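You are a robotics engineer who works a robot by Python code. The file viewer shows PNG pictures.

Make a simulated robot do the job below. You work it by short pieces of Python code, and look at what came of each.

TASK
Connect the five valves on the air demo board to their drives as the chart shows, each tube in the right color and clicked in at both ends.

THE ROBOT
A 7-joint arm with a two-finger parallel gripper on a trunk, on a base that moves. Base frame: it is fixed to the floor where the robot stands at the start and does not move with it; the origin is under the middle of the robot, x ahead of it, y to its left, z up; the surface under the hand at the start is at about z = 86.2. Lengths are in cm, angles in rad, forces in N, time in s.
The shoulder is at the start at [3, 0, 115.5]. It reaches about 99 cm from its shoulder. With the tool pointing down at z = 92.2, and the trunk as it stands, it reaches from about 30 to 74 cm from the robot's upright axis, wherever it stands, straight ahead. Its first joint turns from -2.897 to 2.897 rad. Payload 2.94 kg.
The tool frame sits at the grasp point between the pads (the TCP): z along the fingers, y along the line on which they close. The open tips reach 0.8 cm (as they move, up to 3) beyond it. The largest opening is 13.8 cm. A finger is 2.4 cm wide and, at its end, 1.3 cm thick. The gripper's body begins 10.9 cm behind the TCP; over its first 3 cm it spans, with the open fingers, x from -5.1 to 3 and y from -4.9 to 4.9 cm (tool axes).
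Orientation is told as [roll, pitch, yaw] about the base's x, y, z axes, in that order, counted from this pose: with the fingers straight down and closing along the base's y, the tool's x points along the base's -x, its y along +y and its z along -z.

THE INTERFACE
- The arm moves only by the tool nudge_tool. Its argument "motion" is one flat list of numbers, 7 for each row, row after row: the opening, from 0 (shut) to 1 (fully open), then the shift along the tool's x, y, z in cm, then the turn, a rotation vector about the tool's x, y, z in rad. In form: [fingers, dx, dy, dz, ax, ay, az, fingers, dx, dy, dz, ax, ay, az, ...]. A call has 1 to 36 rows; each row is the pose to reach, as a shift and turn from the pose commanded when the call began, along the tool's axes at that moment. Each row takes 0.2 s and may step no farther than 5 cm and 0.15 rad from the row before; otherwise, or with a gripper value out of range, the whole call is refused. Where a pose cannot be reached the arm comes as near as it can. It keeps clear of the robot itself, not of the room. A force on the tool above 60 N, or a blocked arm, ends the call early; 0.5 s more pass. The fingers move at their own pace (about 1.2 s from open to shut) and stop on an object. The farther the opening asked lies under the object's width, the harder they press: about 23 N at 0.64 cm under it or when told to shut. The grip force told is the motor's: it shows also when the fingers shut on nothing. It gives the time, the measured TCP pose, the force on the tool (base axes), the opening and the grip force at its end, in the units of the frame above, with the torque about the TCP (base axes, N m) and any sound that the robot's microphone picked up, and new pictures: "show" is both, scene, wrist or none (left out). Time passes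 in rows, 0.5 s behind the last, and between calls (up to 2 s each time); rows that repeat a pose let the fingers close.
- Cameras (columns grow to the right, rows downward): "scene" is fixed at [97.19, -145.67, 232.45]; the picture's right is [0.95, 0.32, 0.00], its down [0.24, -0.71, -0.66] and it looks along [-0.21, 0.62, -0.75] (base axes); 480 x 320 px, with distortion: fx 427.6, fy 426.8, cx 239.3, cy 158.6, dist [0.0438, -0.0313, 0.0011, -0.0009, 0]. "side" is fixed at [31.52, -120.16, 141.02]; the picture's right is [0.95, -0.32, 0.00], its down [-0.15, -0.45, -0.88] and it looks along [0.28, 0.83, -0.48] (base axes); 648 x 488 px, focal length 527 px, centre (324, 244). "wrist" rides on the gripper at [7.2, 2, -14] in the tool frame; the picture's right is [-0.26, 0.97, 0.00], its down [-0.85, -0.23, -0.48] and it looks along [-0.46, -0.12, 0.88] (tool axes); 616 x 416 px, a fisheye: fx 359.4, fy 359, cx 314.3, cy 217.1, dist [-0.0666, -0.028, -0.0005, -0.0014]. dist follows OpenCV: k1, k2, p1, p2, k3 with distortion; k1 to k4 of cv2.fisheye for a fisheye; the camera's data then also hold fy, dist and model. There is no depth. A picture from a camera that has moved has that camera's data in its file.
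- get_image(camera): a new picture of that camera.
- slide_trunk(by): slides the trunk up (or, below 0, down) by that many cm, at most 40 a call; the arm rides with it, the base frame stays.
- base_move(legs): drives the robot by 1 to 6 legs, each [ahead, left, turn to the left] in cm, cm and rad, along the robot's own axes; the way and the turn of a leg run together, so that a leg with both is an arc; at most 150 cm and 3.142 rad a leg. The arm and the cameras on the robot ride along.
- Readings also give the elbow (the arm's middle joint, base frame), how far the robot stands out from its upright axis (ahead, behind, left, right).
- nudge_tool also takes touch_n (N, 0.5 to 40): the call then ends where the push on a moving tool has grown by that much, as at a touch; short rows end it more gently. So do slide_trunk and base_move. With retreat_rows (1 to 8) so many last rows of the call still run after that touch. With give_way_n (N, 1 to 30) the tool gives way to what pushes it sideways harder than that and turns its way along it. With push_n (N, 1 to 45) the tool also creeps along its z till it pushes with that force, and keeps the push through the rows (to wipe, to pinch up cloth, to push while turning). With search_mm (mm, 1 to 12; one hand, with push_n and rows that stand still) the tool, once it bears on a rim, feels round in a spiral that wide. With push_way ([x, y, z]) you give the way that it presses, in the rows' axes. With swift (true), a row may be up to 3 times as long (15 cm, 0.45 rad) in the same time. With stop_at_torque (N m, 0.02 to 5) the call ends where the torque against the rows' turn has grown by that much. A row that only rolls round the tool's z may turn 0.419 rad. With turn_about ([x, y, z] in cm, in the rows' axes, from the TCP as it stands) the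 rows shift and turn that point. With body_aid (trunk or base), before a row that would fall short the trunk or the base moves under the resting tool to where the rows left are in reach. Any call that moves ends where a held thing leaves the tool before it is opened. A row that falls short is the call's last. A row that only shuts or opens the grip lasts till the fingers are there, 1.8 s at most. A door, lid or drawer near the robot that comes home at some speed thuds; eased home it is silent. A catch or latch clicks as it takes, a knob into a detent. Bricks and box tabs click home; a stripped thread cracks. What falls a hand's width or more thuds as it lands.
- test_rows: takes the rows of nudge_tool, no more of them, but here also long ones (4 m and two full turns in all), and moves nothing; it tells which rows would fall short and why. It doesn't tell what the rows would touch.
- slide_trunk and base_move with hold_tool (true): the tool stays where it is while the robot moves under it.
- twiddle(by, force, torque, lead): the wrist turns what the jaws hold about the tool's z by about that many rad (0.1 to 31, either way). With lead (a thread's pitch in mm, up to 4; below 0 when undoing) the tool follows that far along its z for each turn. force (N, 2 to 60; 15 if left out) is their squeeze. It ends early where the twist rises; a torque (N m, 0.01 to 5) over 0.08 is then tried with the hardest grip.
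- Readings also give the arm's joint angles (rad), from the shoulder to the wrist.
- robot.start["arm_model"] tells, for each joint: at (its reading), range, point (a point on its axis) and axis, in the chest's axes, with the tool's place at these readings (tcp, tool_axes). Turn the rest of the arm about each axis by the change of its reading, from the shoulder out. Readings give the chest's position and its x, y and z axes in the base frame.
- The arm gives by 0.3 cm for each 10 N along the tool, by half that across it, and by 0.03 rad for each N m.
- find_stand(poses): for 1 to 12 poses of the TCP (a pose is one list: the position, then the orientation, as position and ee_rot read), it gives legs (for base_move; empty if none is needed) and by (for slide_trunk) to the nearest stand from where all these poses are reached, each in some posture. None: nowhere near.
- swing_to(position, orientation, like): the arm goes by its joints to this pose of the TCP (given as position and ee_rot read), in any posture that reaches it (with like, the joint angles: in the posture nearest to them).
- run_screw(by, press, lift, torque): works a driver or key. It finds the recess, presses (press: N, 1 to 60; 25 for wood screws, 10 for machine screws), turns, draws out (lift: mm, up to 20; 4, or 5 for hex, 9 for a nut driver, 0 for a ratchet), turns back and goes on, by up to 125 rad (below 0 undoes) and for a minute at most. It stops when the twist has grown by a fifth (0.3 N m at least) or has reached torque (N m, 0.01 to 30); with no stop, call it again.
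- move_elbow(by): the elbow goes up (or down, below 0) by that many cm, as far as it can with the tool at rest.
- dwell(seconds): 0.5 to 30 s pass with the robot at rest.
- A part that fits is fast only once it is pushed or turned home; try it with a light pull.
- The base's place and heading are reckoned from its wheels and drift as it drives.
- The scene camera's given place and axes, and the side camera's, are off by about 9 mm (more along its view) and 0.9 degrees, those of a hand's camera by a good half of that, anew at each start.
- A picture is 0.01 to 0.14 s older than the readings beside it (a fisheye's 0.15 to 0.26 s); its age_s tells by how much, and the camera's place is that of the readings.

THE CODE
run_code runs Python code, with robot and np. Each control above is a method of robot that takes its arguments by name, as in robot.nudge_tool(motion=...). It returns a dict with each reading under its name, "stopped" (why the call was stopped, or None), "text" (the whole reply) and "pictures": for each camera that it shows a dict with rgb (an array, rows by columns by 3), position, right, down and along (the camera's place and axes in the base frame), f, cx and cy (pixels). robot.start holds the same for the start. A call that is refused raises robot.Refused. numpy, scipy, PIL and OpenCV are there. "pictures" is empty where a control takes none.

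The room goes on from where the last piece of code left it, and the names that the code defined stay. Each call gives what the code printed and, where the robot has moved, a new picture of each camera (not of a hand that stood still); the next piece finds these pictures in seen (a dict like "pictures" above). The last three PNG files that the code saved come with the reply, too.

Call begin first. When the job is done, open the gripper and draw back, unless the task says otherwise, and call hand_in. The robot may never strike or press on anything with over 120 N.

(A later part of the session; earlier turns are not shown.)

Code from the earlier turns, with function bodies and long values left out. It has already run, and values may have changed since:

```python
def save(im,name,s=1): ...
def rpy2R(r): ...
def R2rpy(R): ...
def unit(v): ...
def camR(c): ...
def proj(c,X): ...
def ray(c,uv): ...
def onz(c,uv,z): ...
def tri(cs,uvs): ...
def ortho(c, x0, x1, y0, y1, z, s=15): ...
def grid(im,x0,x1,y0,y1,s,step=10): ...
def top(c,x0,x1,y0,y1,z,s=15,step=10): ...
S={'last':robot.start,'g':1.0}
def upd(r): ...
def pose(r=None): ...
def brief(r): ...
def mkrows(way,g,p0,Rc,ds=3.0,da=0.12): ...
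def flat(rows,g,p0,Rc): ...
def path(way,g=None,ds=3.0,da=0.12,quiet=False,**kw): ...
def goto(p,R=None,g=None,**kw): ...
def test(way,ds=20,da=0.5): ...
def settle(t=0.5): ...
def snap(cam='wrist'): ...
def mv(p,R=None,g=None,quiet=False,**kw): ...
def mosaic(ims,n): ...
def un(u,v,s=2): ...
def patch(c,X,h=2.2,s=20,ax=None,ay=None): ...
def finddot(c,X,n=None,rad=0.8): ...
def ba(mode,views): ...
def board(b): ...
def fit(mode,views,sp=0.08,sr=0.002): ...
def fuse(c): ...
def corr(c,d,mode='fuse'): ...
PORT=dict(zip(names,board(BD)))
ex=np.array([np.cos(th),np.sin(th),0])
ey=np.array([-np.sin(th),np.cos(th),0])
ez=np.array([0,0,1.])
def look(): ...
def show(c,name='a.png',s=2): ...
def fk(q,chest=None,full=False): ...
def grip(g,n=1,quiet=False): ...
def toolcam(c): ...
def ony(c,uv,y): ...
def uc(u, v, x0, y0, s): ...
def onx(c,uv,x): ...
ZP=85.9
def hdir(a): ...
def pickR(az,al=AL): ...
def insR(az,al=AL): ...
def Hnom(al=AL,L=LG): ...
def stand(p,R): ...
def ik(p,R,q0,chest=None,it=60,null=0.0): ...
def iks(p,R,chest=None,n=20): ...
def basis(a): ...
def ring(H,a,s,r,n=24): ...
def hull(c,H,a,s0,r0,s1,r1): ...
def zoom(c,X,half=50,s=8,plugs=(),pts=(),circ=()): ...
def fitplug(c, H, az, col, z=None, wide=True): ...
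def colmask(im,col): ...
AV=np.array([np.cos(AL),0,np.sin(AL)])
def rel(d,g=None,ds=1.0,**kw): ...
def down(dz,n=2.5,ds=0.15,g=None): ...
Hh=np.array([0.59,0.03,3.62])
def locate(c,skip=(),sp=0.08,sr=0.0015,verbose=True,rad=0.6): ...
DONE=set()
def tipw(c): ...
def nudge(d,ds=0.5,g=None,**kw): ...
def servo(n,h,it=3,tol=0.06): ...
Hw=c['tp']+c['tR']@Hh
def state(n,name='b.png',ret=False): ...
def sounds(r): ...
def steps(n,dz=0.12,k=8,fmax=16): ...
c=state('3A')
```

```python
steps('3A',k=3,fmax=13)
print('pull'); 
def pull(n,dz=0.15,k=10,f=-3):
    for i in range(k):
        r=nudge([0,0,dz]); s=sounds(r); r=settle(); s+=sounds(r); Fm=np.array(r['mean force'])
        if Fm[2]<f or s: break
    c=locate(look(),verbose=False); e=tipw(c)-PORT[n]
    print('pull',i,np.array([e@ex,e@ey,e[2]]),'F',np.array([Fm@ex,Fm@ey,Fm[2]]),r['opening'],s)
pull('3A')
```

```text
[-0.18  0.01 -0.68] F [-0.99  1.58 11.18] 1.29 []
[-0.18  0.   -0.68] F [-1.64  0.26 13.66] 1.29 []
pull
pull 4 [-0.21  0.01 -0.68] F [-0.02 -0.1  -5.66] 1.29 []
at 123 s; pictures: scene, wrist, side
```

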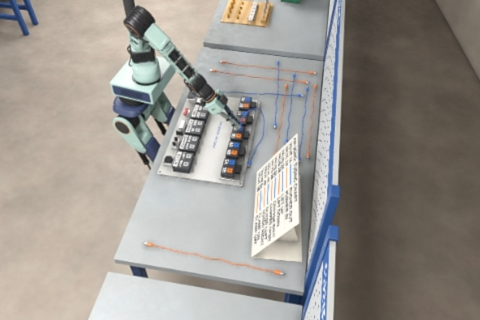

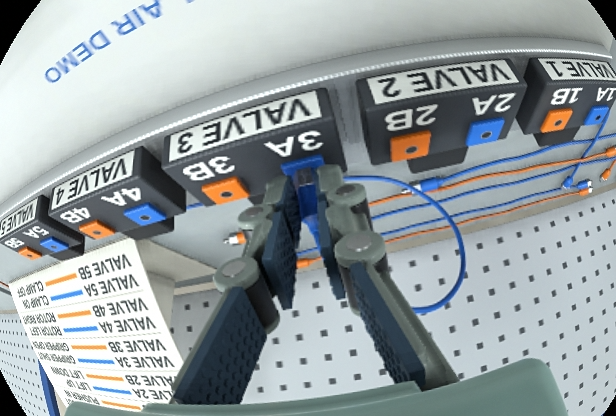

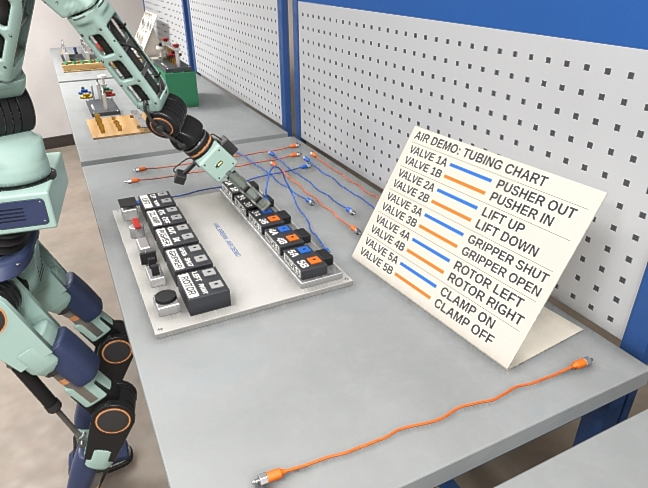

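```python
def release(n,back=6,up=6,g=0.19):
    Fz=S['last']['contact_force'][2]
    nudge([0,0,np.clip(Fz/28,-0.3,0.5)]); grip(g,quiet=True); DONE.add(n)
    p,R=pose(); r=path([(p-R[:,2]*back,R),(p-R[:,2]*back+[0,0,up],R)],ds=1.5); return r
release('3A'); settle(); c=look(); show(c,'a.png')
R=pickR(-1.45); p=np.array([64,-26,ZP])-R@Hnom()
way=[([50,-12,108],rpy2R([0,0,0.9])),(p+[0,0,14],R)]
print(test(way+[(p,R)]))
```

```text
t 126.7 p [47.83, -10.16, 104.23] rot [0.0, -0.694, 0.141] F [0.1, 0.3, 0.5] T [-0.02, 0.02, 0.02] open 2.69 ff 0.0 q [ 1.68  0.35  1.38  2.41  0.03  0.05 -0.59] stop None
    ["joints allow a turn about the tool's z of: [4.887, -3.84]"]
every row is in reach
at 127 s; pictures: scene, wrist, side, a.png
```

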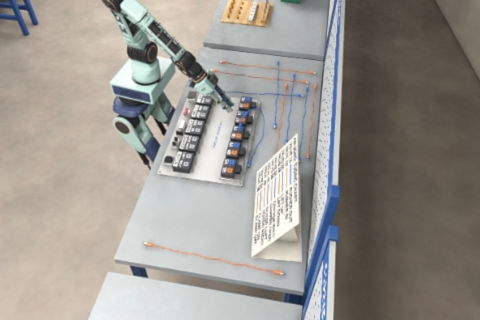

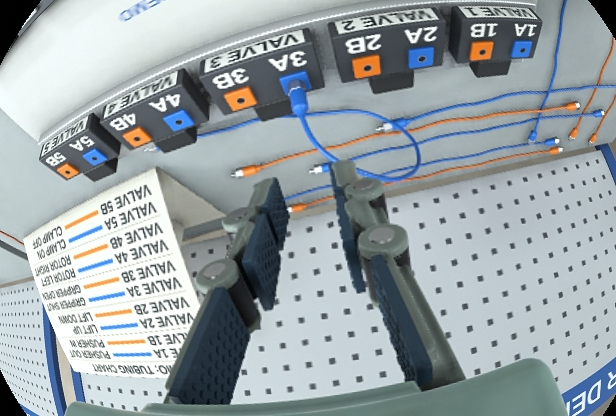

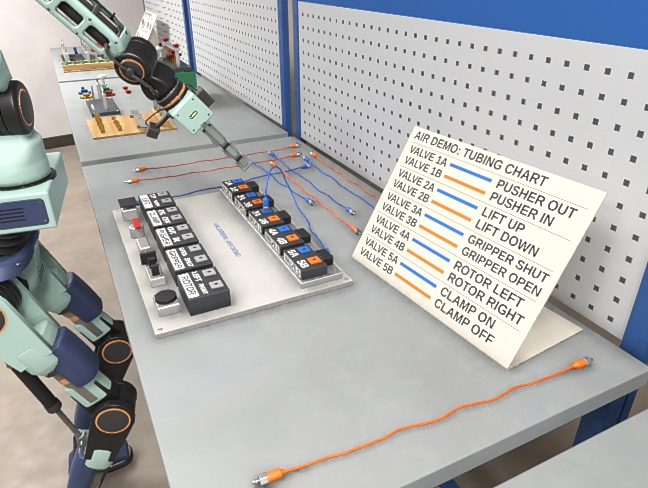

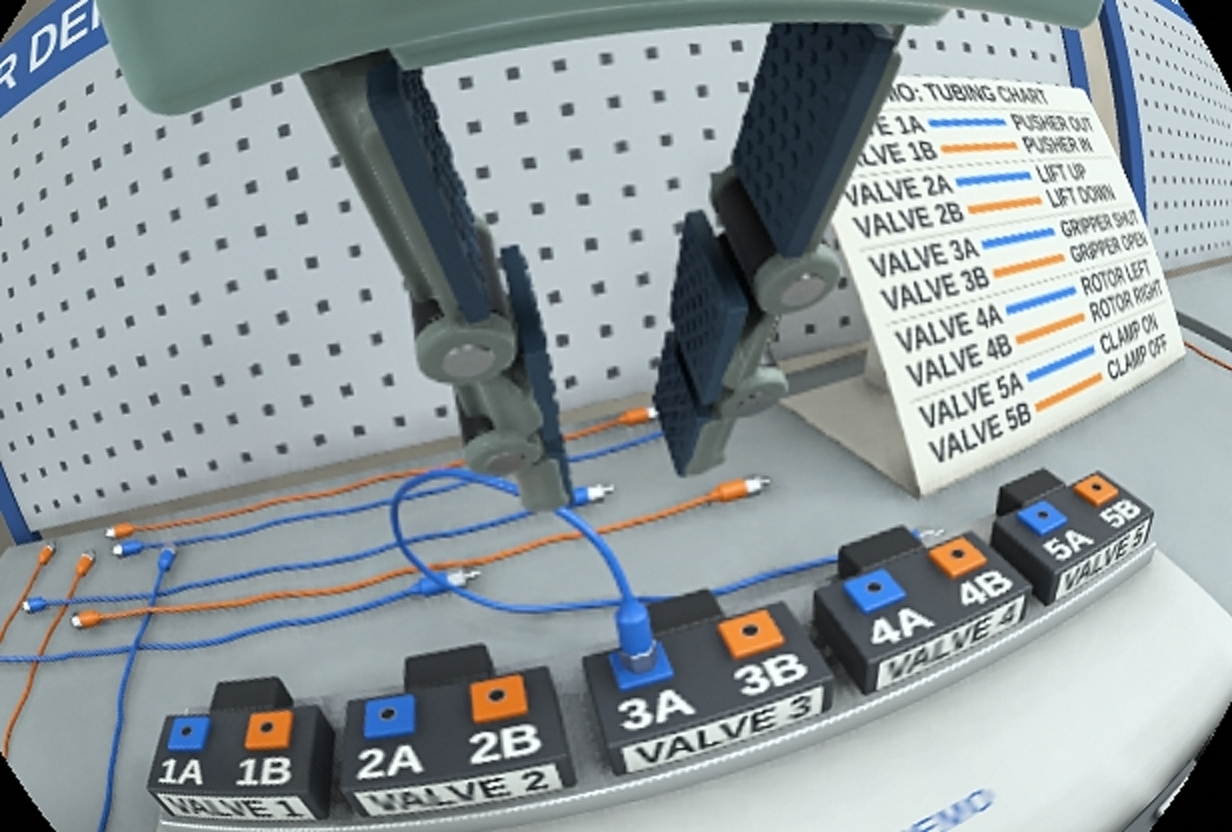

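```python
path(way,g=0.2); settle(); c=locate(look())
save(top(c,54,76,-36,-12,ZP,40,2),'a.png')
```

```text
t 131.4 p [63.66, -22.92, 101.56] rot [0.001, 0.872, 1.69] F [-0.4, 0.2, -1.3] T [-0.02, -0.03, 0.0] open 2.74 ff 0.0 q [ 0.39  0.89  0.57  1.42 -1.42  1.33 -1.01] stop None
    ["joints allow a turn about the tool's z of: [4.014, -1.92]"]
locate ['3B', '4A', '4B', '5A', '5B', 'SHUT', 'LEFT', 'RIGHT'] res [0.  0.  0.  0.  0.  0.1 0.  0.1] shift [ 0.08 -0.07  0.03]
at 132 s; pictures: scene, wrist, side, a.png
```

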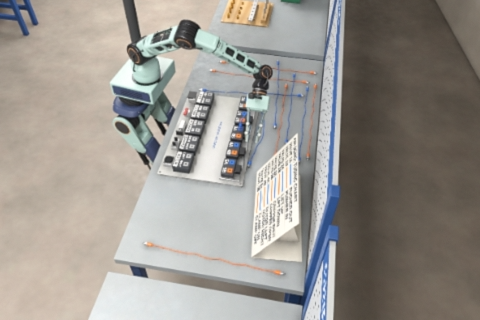

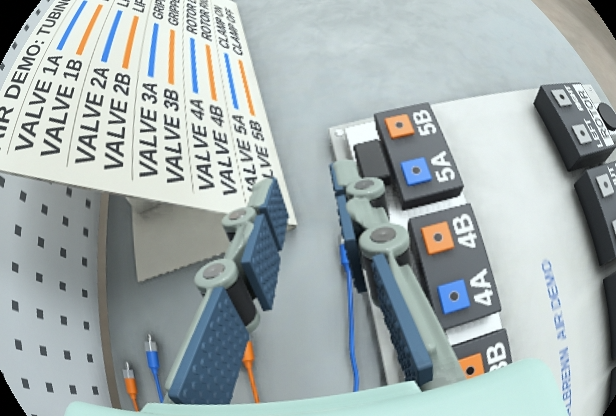

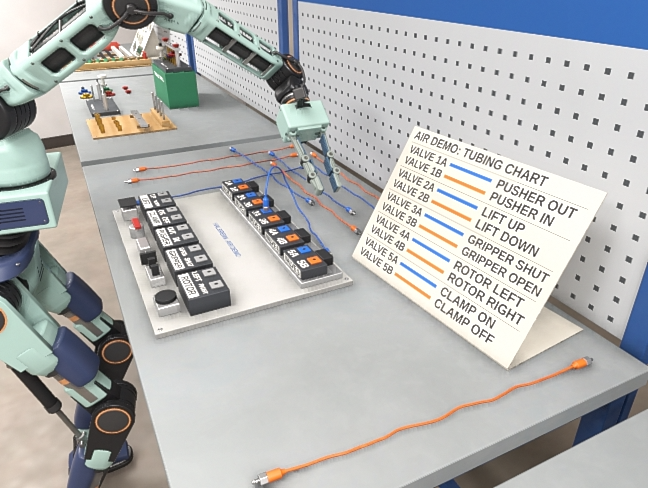

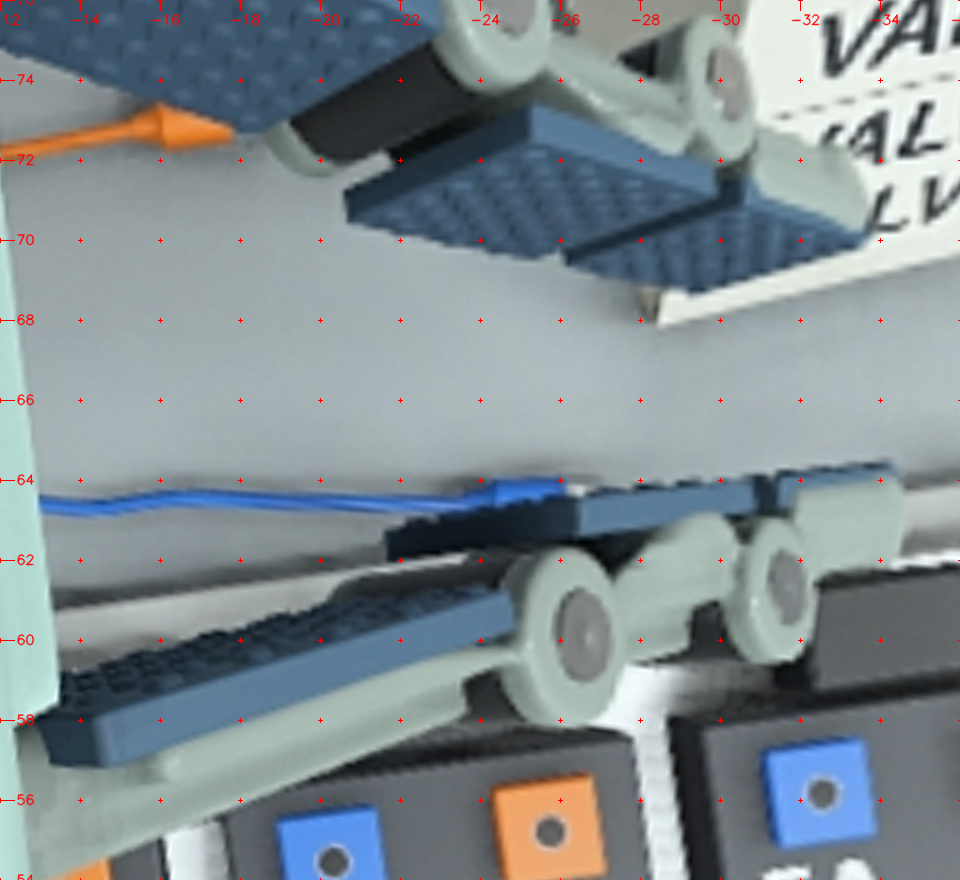

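```python
nudge([-1.5,4,0],ds=1.5,g=0.5); settle(); c=locate(look())
save(top(c,54,76,-36,-8,ZP,40,2),'a.png')
H,az,sc=fitplug(c,np.array([63.3,-27.2,ZP]),-1.55,'b'); print(H,az,sc)
save(zoom(c,H,plugs=[(H,hdir(az))]),'b.png')
save(snap('side')['rgb'][130:300,200:400],'c.png',5)
```

```text
locate ['5A', '5B', 'OPEN', 'SHUT', 'LEFT', 'RIGHT'] res [0.1 0.1 0.1 0.  0.  0. ] shift [ 0.1  -0.06 -0.05]
[ 63.35 -26.89  85.9 ] -1.588404644702901 261.9737733070465
at 133 s; pictures: scene, wrist, side, a.png, b.png, c.png
```

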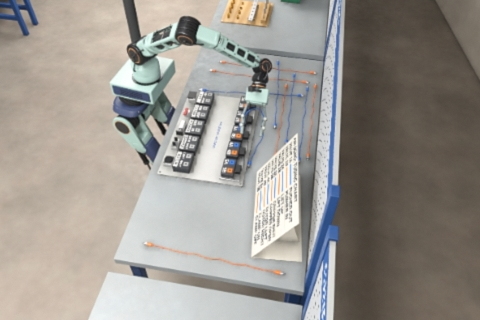

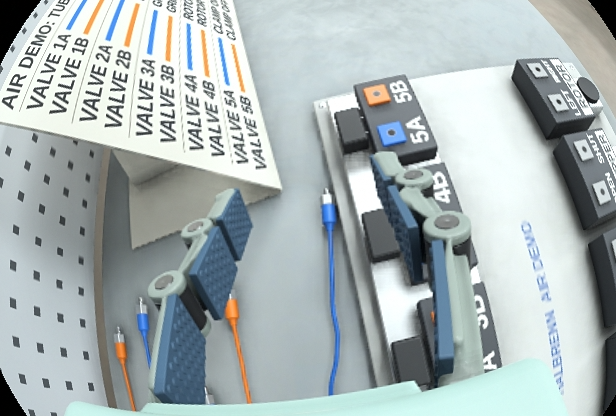

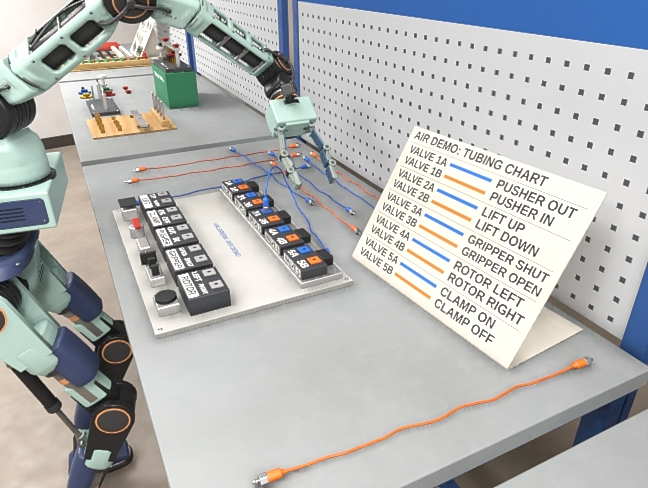

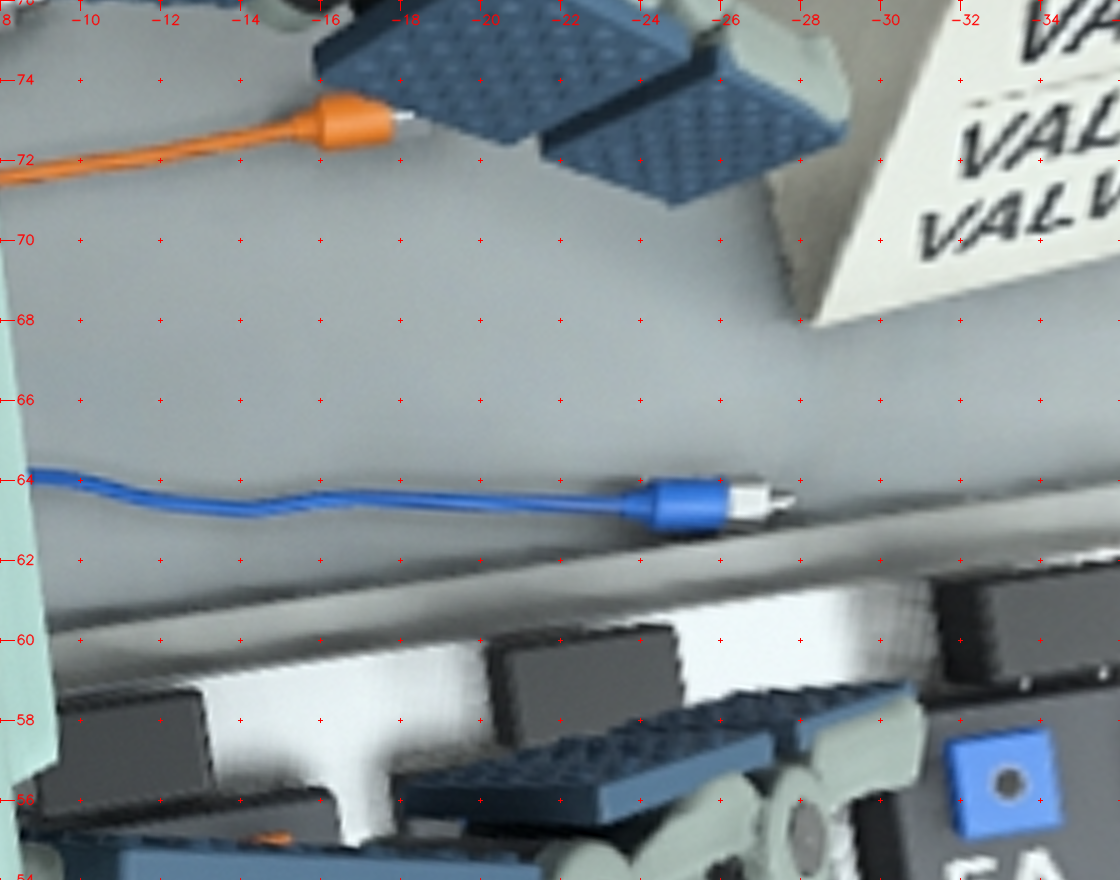

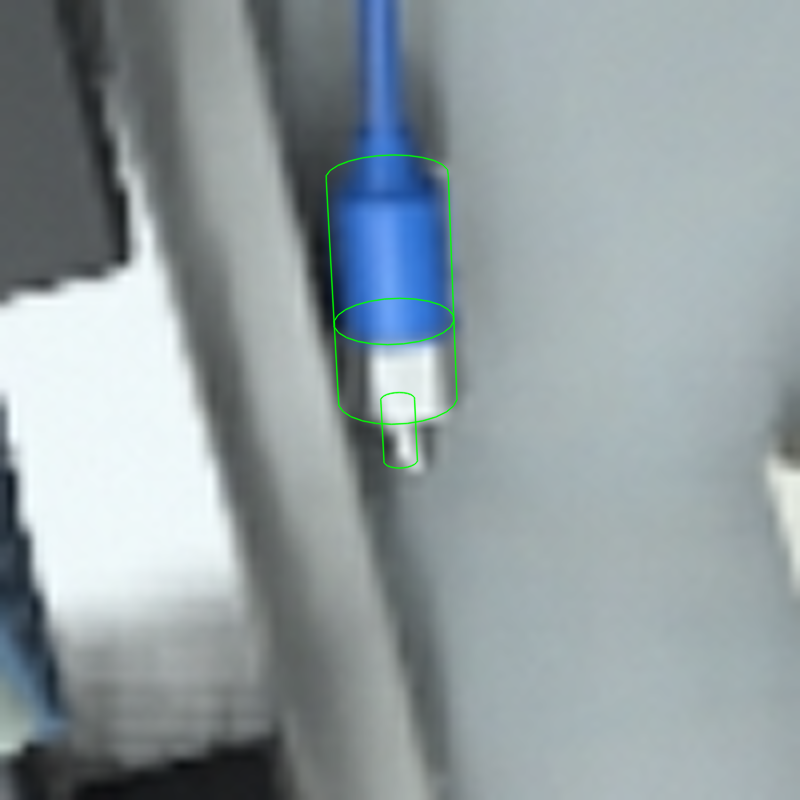

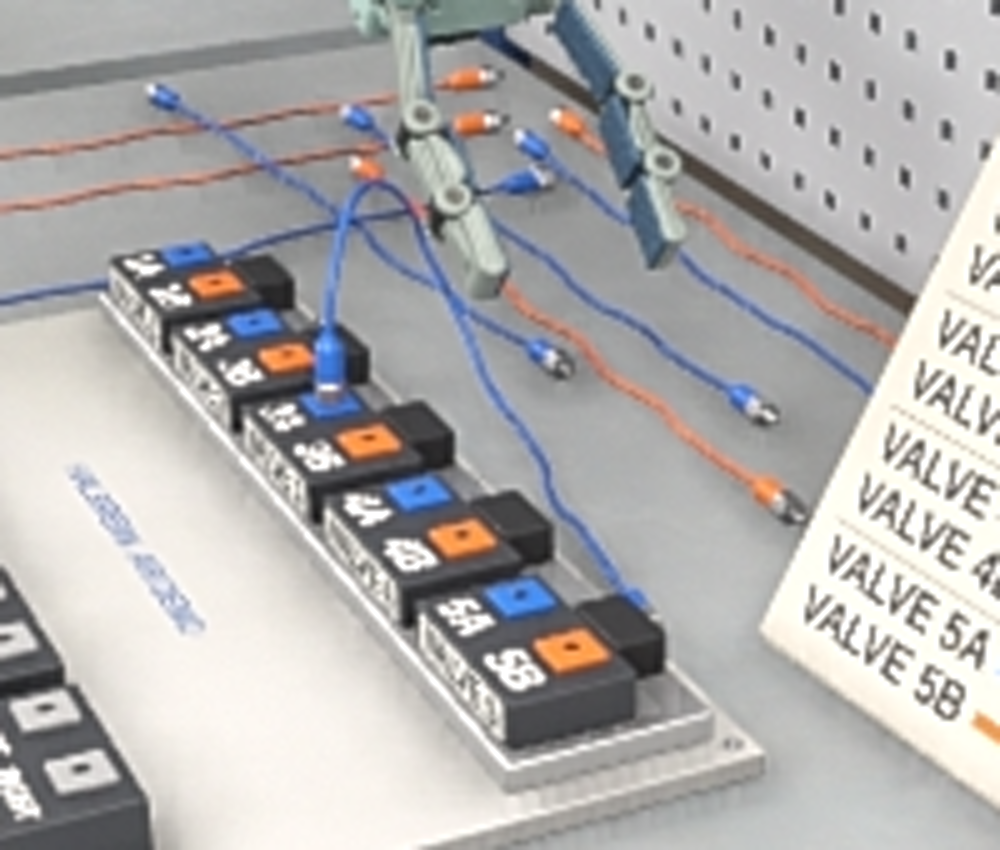

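```python
Rv=rpy2R([0,0,np.pi/2+0.14])
mv([63.6,-15.5,95],Rv,g=0.11,ds=2)
mv([63.6,-15.5,89.5],Rv,ds=1.5); c=locate(look()); save(top(c,56,72,-30,-8,85.5,40,2),'a.png'); print(c['tp'])
```

```text
t 135.9 p [63.54, -15.69, 94.98] rot [-0.003, 0.003, 1.713] F [-0.4, -0.9, 0.8] T [-0.01, 0.03, -0.03] open 1.52 ff 0.0 q [ 0.72  1.08  0.94  1.18 -0.85  1.26 -1.52] stop None
    ['mean force: [-0.11, -0.14, -0.1]']
t 137.6 p [63.7, -15.36, 89.41] rot [0.0, 0.004, 1.712] F [0.1, -0.7, 0.5] T [0.0, -0.03, 0.01] open 1.52 ff 0.1 q [ 0.7   1.16  0.91  1.2  -0.9   1.18 -1.5 ] stop None
    ['mean force: [0.0, -0.54, -0.18]']
locate ['2B', '3B', '4A'] res [0.1 0.1 0.1] shift [ 0.04 -0.05  0.04]
[ 63.66 -15.41  89.5 ]
at 138 s; pictures: scene, wrist, side, a.png
```

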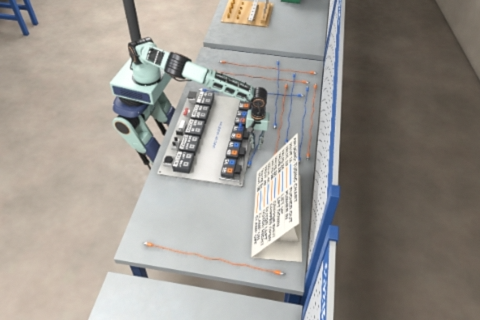

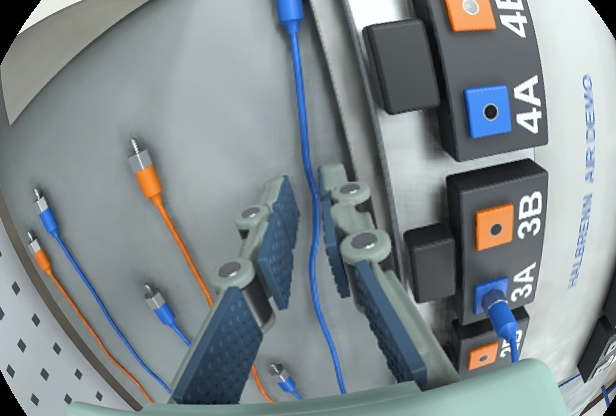

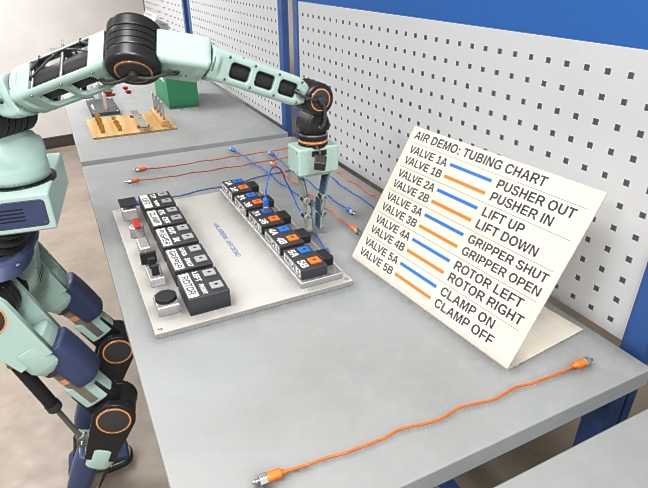

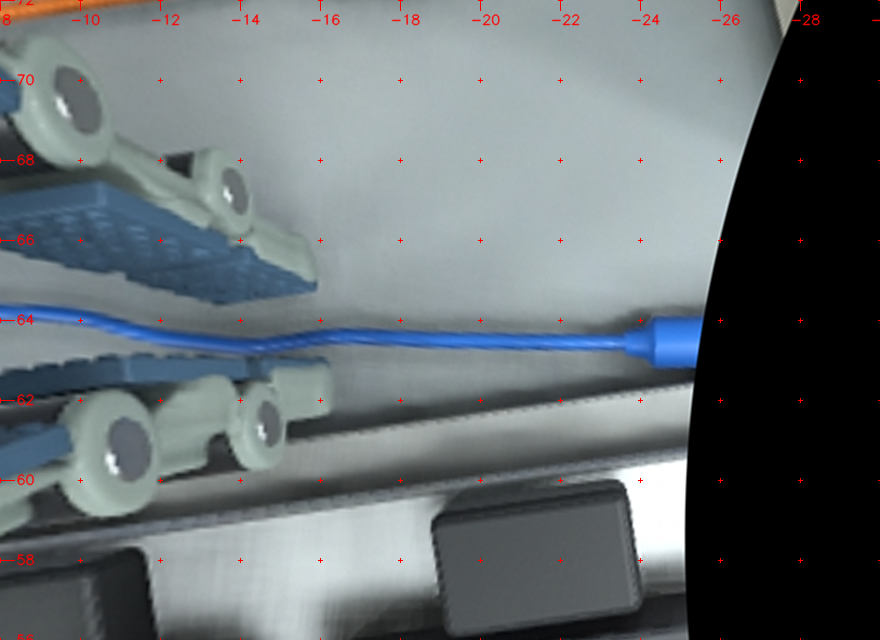

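```python
nudge([-0.1,0,-1.0]); r=down(1.2); nudge([0,0,0.05]); grip(0.0)
p,R=pose(); mv(p+[1.8,3,0.6],rpy2R([0,0,np.pi/2+0.3]),ds=0.7,da=0.04); c=locate(look()); save(top(c,56,76,-30,-4,ZP,40,2),'a.png')
```

```text
t 140.4 p [63.49, -15.37, 87.82] rot [0.0, 0.004, 1.712] F [0.4, 0.2, 0.8] T [0.01, 0.05, 0.04] open 1.52 ff 0.0 q [ 0.7   1.18  0.89  1.2  -0.91  1.16 -1.49] stop stopped in row 7: the force on the tool changed by as much as was asked; the commanded pose now lies on the row's line, as far along as the tool got
    ["joints allow a turn about the tool's z of: [5.411, -1.571]", "stopped in row 7: the force on the tool changed by as much as was asked; the commanded pose now lies on the row's line, as far along as the tool got"]
t 141.9 p [63.49, -15.36, 87.85] rot [-0.002, 0.002, 1.712] F [0.8, 0.9, 0.5] T [0.02, -0.02, -0.02] open 0.38 ff 25.3 q [ 0.7   1.18  0.89  1.2  -0.91  1.16 -1.49] stop None
    ['mean force: [-0.07, 0.28, 0.46]', "joints allow a turn about the tool's z of: [5.411, -1.571]"]
t 144.1 p [65.34, -12.25, 88.59] rot [0.004, 0.0, 1.868] F [0.4, 0.0, 0.0] T [-0.03, 0.04, 0.03] open 0.3 ff 24.1 q [ 0.62  1.2   0.91  1.13 -0.92  1.2  -1.62] stop None
    ['mean force: [0.2, 0.35, -0.64]']
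locate ['3B', '4A', 'DOWN'] res [0.  0.1 0.1] shift [ 0.16 -0.06 -0.05]
at 144 s; pictures: scene, wrist, side, a.png
```

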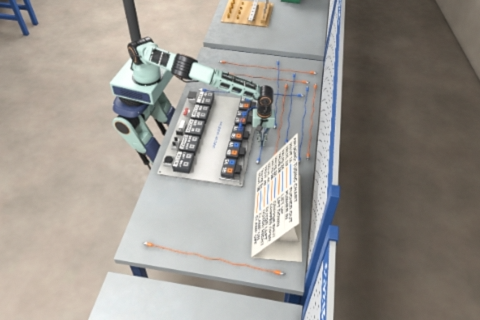

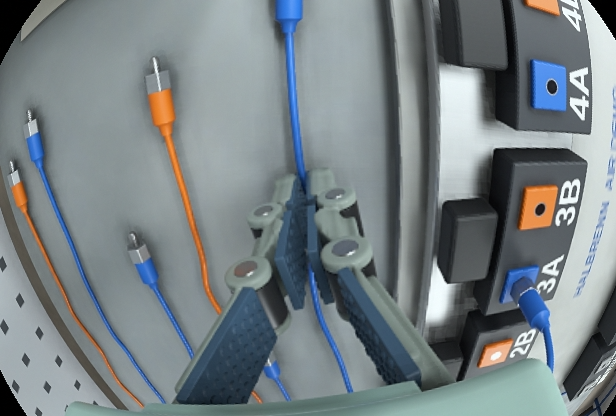

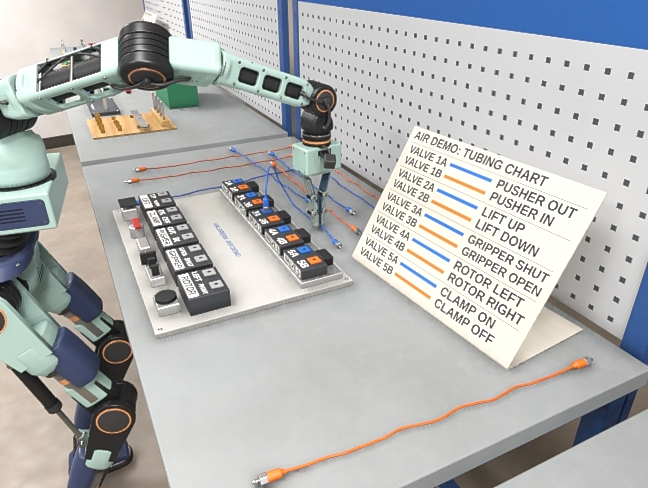

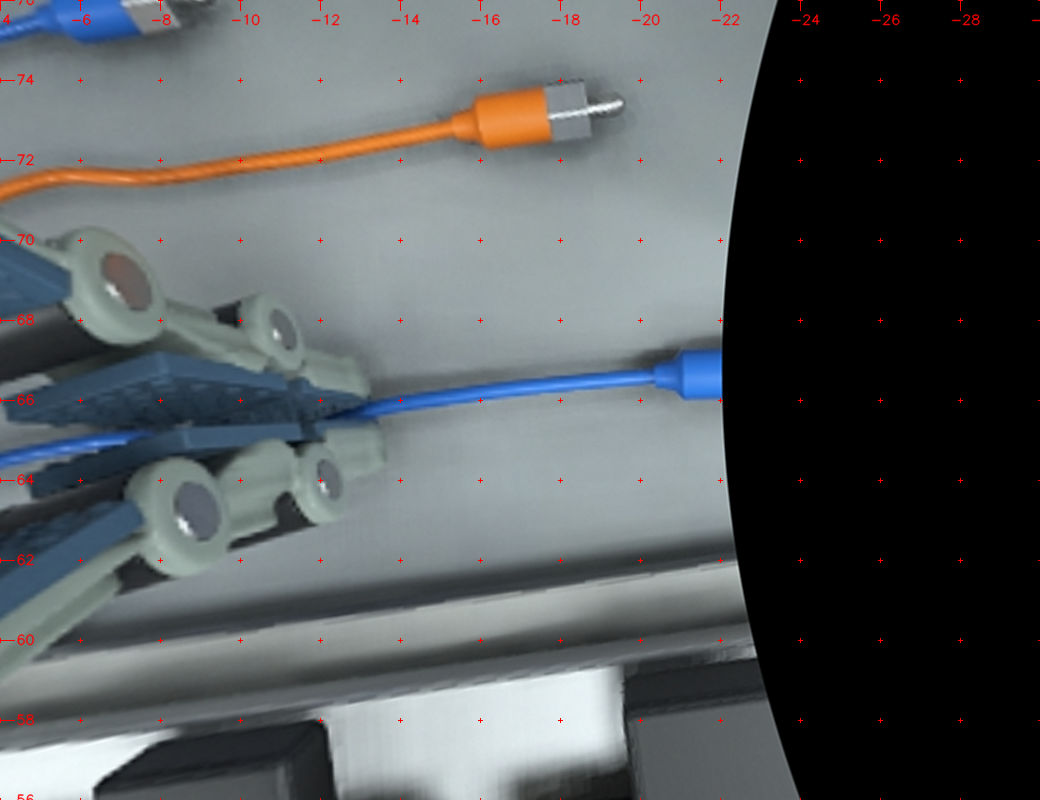

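```python
HOFF=np.array([-0.06,-0.01,0.22])
def hover(H,az,col,h=6,g=0.2,via=(),dz=0):
    R=pickR(az); p=H-R@Hnom()
    path(list(via)+[(p+[0,0,h],R)],g=g,quiet=True); settle(); c=look()
    H,az,sc=fitplug(c,H,az,col); print('hover fit',H,round(az,3),round(sc))
    return H,az,zoom(c,H-1.4*hdir(az),plugs=[(H,hdir(az))])
def take(H,az,col,g=0.2,lift=4):
    global Hh
    R=pickR(az); p=H-R@Hnom()
    r=mv(p+[0,0,1.4],R,g=g,ds=1.5,quiet=True,touch_n=8); c=look()
    if r['stopped']: return None
    H,az2,sc=fitplug(c,H,az,col,wide=False); print('near fit',H,round(az2,3),round(sc))
    if abs(az2-az)>0.1: az=az2
    R=pickR(az); p=H-R@Hnom(); d=p-c['tp']; p1=pose()[0]+[d[0],d[1],0]
    r=path([(p1-[0,0,0.6],R),(np.r_[p1[:2],p[2]-0.7],R)],ds=0.15,touch_n=2.5,quiet=False) if 0 else None
    rows=[(p1-[0,0,0.6],R),(np.r_[p1[:2],p[2]-0.7],R)]
    p0,Rc=pose(); r=upd(robot.nudge_tool(motion=flat(mkrows(rows,g,p0,Rc,0.15),g,p0,Rc),touch_n=2.5)); 
    for k in range(3):
        st=r['stopped']; settle(); c=look()
        H,az2,sc=fitplug(c,H,az,col,wide=False); Ht=c['tR'].T@(H-c['tp']); ea=Ht@AV-Hnom()@AV
        print('down: z-nom %.2f'%(c['tp'][2]-p[2]),'touch' if st else 'NO TOUCH','Ht',Ht,'along err %.2f'%ea,'daz %.2f'%(az2-az),round(sc))
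        if (-0.12<ea<0.14 and abs(Ht[1])<0.45 and st) or k==2: break
        nudge(ea*hdir(az)+Ht[1]*R[:,1]+[0,0,0.3]); p0,Rc=pose()
        r=upd(robot.nudge_tool(motion=flat(mkrows([(p0-[0,0,0.9],Rc)],g,p0,Rc,0.15),g,p0,Rc),touch_n=2.5))
    z1=zoom(c,H-0.7*hdir(az),plugs=[(H,hdir(az2))])
    if abs(c['tp'][2]-p[2])>0.3: print('height off, not closing'); save(z1,'a.png'); return None
    grip(0.0,quiet=True); nudge([0,0,lift],ds=1); r=settle(); print('opening',r['opening'],r['finger_force'])
    Hh=Hnom()+(ea+0.04)*AV+[0,0.03,0]+HOFF
    c=look(); z2=zoom(toolcam(c),Hnom(),plugs=[(Hh,AV)]); save(mosaic([z1,z2],2),'a.png',0.9); return c
nudge([0,0,-0.55]); grip(0.14,quiet=True); nudge([0,0,7],ds=2)
H,az,z0=hover(np.array([66.8,-23.6,ZP]),-1.47,'b'); save(z0,'b.png'); brief(S['last'])
```

```text
hover fit [ 69.13 -22.89  85.9 ] -1.144 475
t 151.4 p [66.58, -20.52, 93.93] rot [0.008, 0.876, 1.681] F [-0.1, 0.3, 0.0] T [-0.02, 0.0, 0.02] open 2.8 ff 0.0 q [ 0.27  1.08  0.49  1.25 -1.43  1.32 -0.95] stop None
    ['mean force: [0.21, -0.31, 0.0]']
at 151 s; pictures: scene, wrist, side, b.png
```

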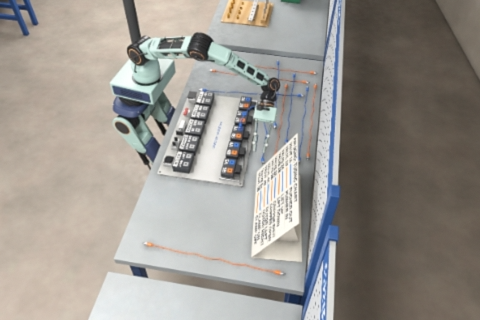

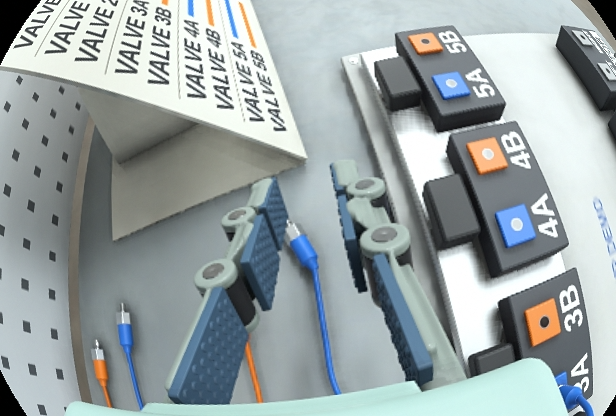

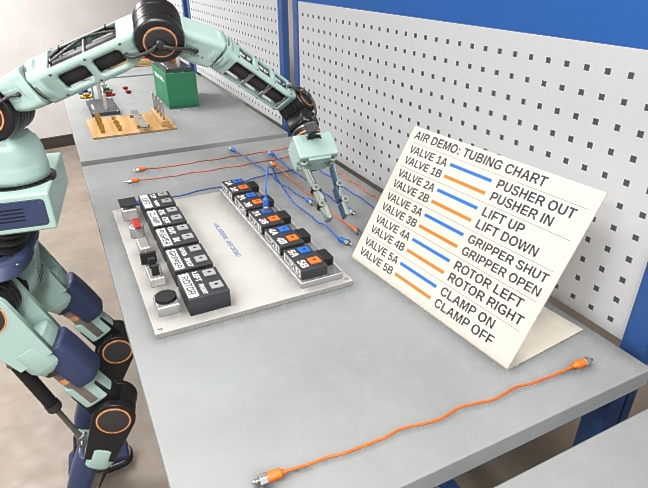

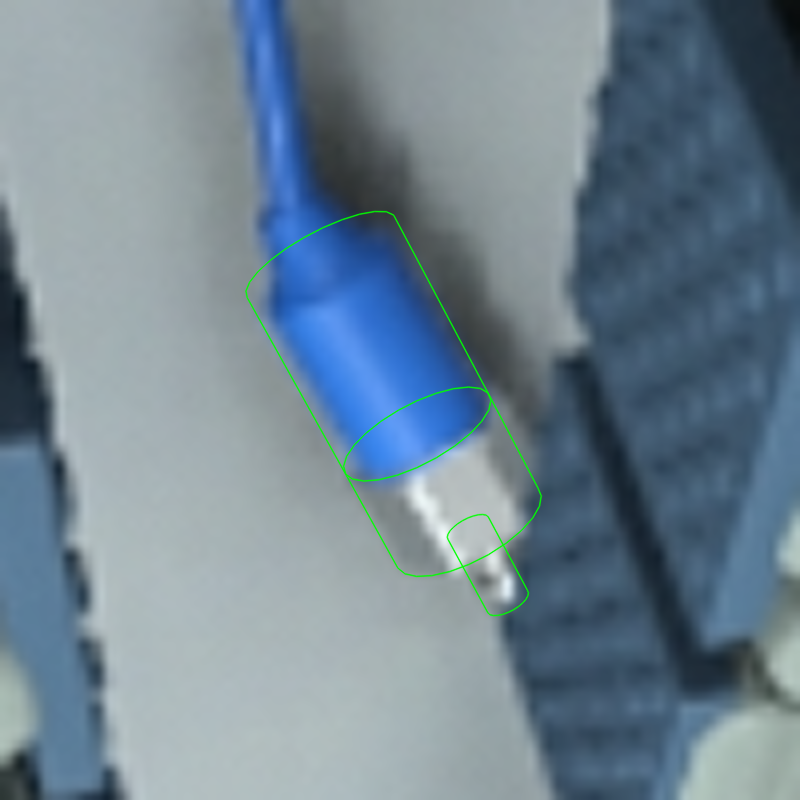

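```python
H,az,z0=hover(H,az,'b',h=4); c=take(H,az,'b')
```

```text
hover fit [ 69.07 -22.81  85.9 ] -1.128 579
near fit [ 69.12 -22.82  85.9 ] -1.121 688
down: z-nom 0.10 touch Ht [ 0.52 -0.01  3.7 ] along err 0.07 daz 0.02 808
opening 1.27 22.9
at 161 s; pictures: scene, wrist, side, a.png
```

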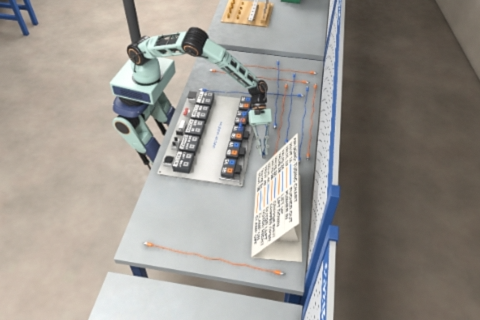

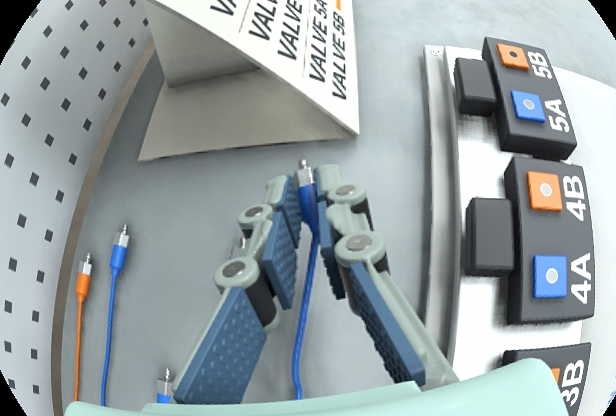

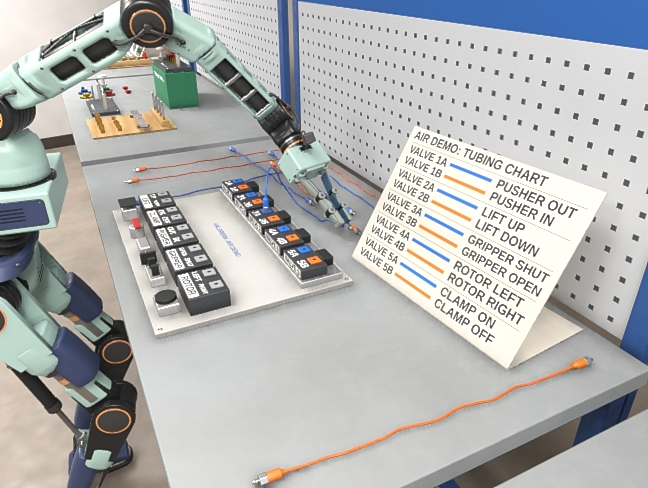

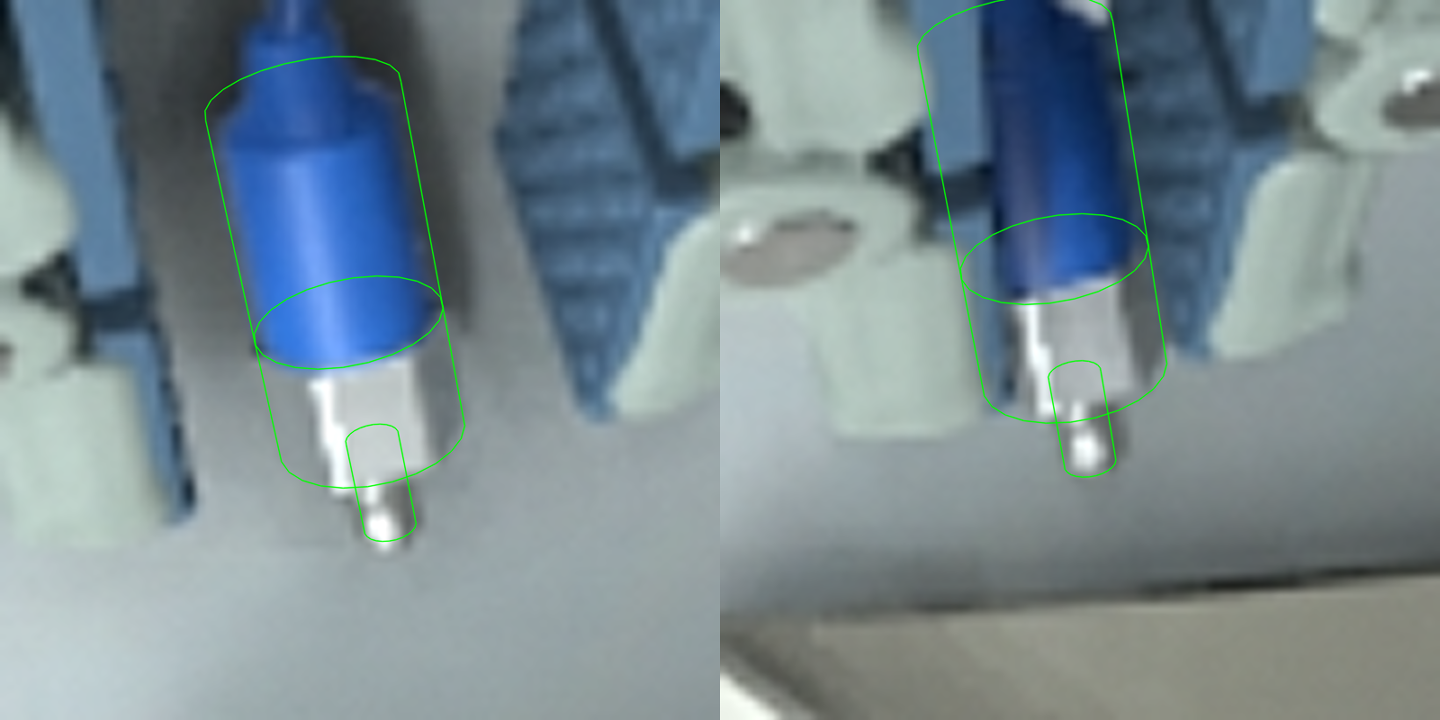

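```python
def insway(n,az,h=5):
    R=insR(az); return (PORT[n]-R@Hh+[0,0,h],R)
p,R=pose()
way=[(p+[-3,3,9],R),([48,-22,104],rpy2R([0,0,1.3])),insway('SHUT',0.8)]
print(test(way+[insway('SHUT',0.8,0)]))
path(way,ds=2,da=0.1); settle()
def servo(n,h=0.5,it=4,tol=0.07):
    for i in range(it+1):
        c=locate(look(),verbose=(i==0)); e=PORT[n]+[0,0,h]-tipw(c); print('err',e)
        if (np.abs(e[:2]).max()<tol and abs(e[2])<0.25) or i==it: break
        if np.linalg.norm(e[:2])>0.5 and e[2]<-1: e[2]+=0.6
        r=nudge(e*(1 if np.linalg.norm(e)>0.3 else 0.8),touch_n=5 if abs(e[2])>1 else None) if abs(e[2])>1 else nudge(e*(1 if np.linalg.norm(e)>0.3 else 0.8)); settle()
        if r['stopped']: break
    print('tilt',c['tR']@AV)
    return c
servo('SHUT'); c=state('SHUT')
```

```text
every row is in reach
t 166.7 p [35.56, -28.94, 98.63] rot [-0.004, -0.701, 0.802] F [0.4, 0.0, 0.0] T [0.0, 0.04, 0.0] open 1.27 ff 22.6 q [ 1.89  0.85  1.04  1.92 -0.03  0.88 -1.76] stop None
    ["joints allow a turn about the tool's z of: [5.585, -2.094]"]
locate ['4B', '5A', '5B', 'ON', 'OFF', 'OUT', 'IN', 'OPEN', 'SHUT', 'LEFT', 'RIGHT'] res [0.2 0.3 0.3 0.1 0.  0.1 0.1 0.1 0.  0.1 0.2] shift [ 0.07 -0.06 -0.1 ]
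err [-0.4   0.23 -3.67]
err [ 0.23  0.13 -0.03]
err [0.09 0.07 0.02]
err [-0.01  0.04  0.02]
tilt [ 0.  0. -1.]
tip-port (ahead,left,up) [ 0.01 -0.04  0.47]
at 172 s; pictures: scene, wrist, side, b.png
```

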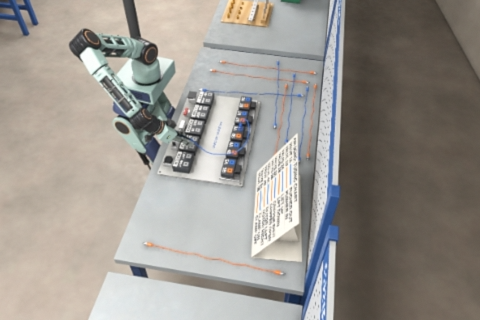

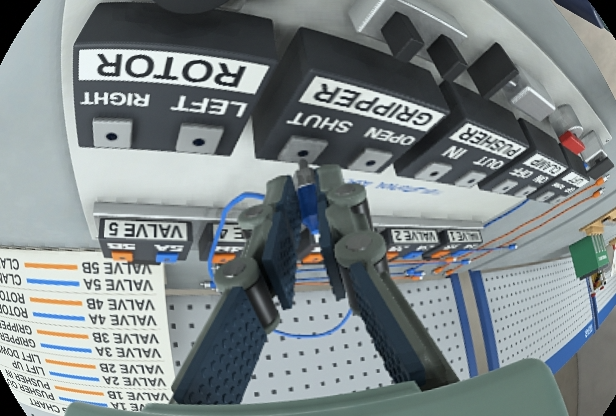

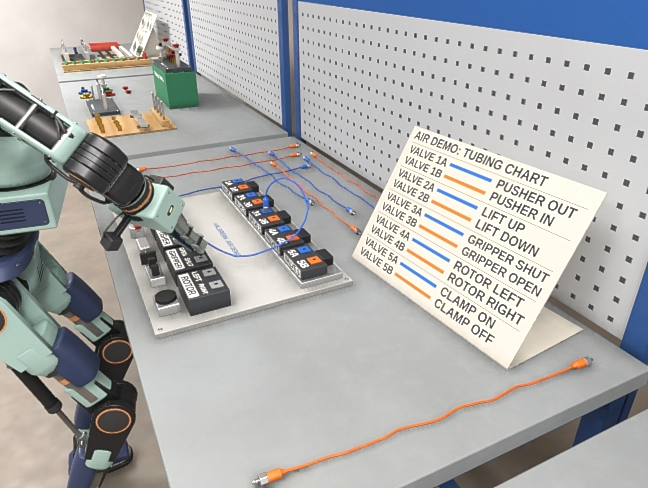

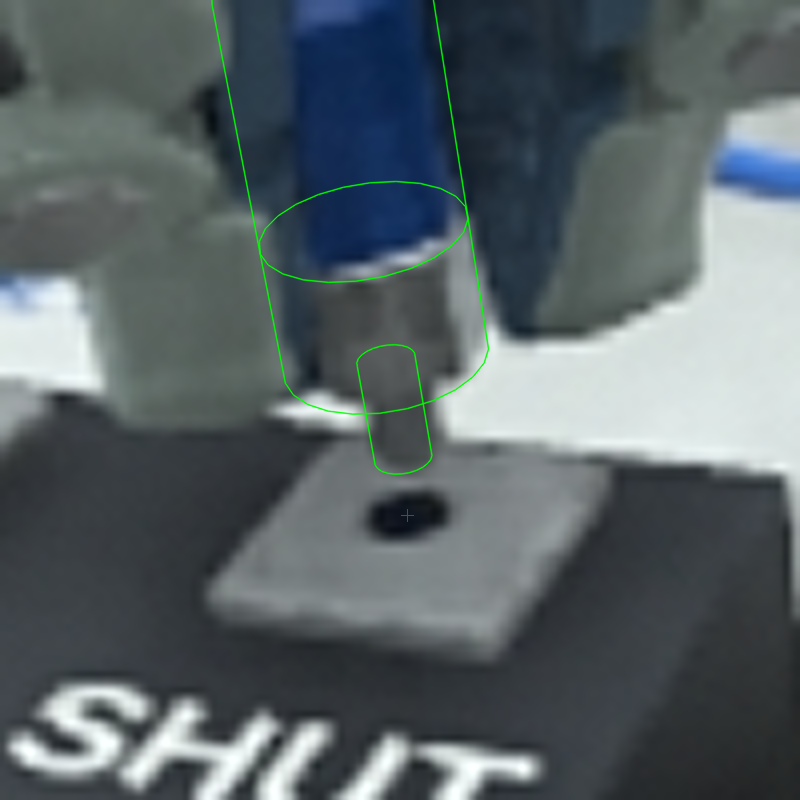

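```python
def err(n):
    c=locate(look(),verbose=False); e=tipw(c)-PORT[n]; h=unit(c['tR'][:,2]*[1,1,0]); l=np.cross(ez,h)
    return c,np.array([e@h,e@l,e[2]]),h,l
def push(n,fmax=15.5):
    p0,Rc=pose(); r=upd(robot.nudge_tool(motion=flat(mkrows([(p0-[0,0,1.1],Rc)],0.0,p0,Rc,0.1),0.0,p0,Rc),touch_n=4)); s=sounds(r); r=settle()
    c,e,h,l=err(n); print('touch',e,r['mean force'],s)
    snapd=bool(s)
    for i in range(14):
        r=nudge([0,0,-0.14]); s=sounds(r); r=settle(); s+=sounds(r); Fm=np.array(r['mean force'])
        c,e,h,l=err(n); print(e,'F',np.array([Fm@h,Fm@l,Fm[2]]),r['opening'],s)
        if any('snap' in q for q in s): snapd=True
        if (snapd and Fm[2]>11) or Fm[2]>fmax or np.hypot(*Fm[:2])>6: break
    return snapd
def pull(n,f=-3):
    Fz=S['last']['mean force'][2]; r=nudge([0,0,max(0,Fz/28)]); s=sounds(r)
    for i in range(8):
        r=nudge([0,0,0.1]); s+=sounds(r); r=settle(); s+=sounds(r); Fm=np.array(r['mean force'])
        if Fm[2]<f or s: break
    c,e,h,l=err(n); print('pull',i,e,'F',np.array([Fm@h,Fm@l,Fm[2]]),r['opening'],s)
    return Fm[2]<f and e[2]<-0.55
ok=push('SHUT'); c=state('SHUT')
if ok: print(pull('SHUT'))
```

```text
touch [ 0.03  0.05 -0.16] [0.31, 0.4, -0.09] []
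[ 0.05  0.03 -0.18] F [-0.97  0.96  4.9 ] 1.27 []
[ 0.04  0.04 -0.25] F [-0.59  0.28  5.46] 1.27 []
[ 0.05  0.03 -0.34] F [-0.02  0.42  7.94] 1.27 []
[ 0.05  0.03 -0.39] F [-0.83 -0.68  9.41] 1.27 []
[ 0.14  0.03 -0.47] F [-0.78  0.63 11.78] 1.27 []
[ 0.11  0.03 -0.67] F [-0.52  0.37  9.4 ] 1.27 []
[ 0.11  0.03 -0.79] F [-0.47  0.59  9.53] 1.27 ['heard: snap']
[ 0.1   0.02 -0.83] F [-1.11 -0.5  12.3 ] 1.27 []
tip-port (ahead,left,up) [ 0.07  0.08 -0.83]
pull 2 [ 0.05  0.02 -0.82] F [-0.05 -0.15 -6.43] 1.27 []
True
at 186 s; pictures: scene, wrist, side, b.png
```

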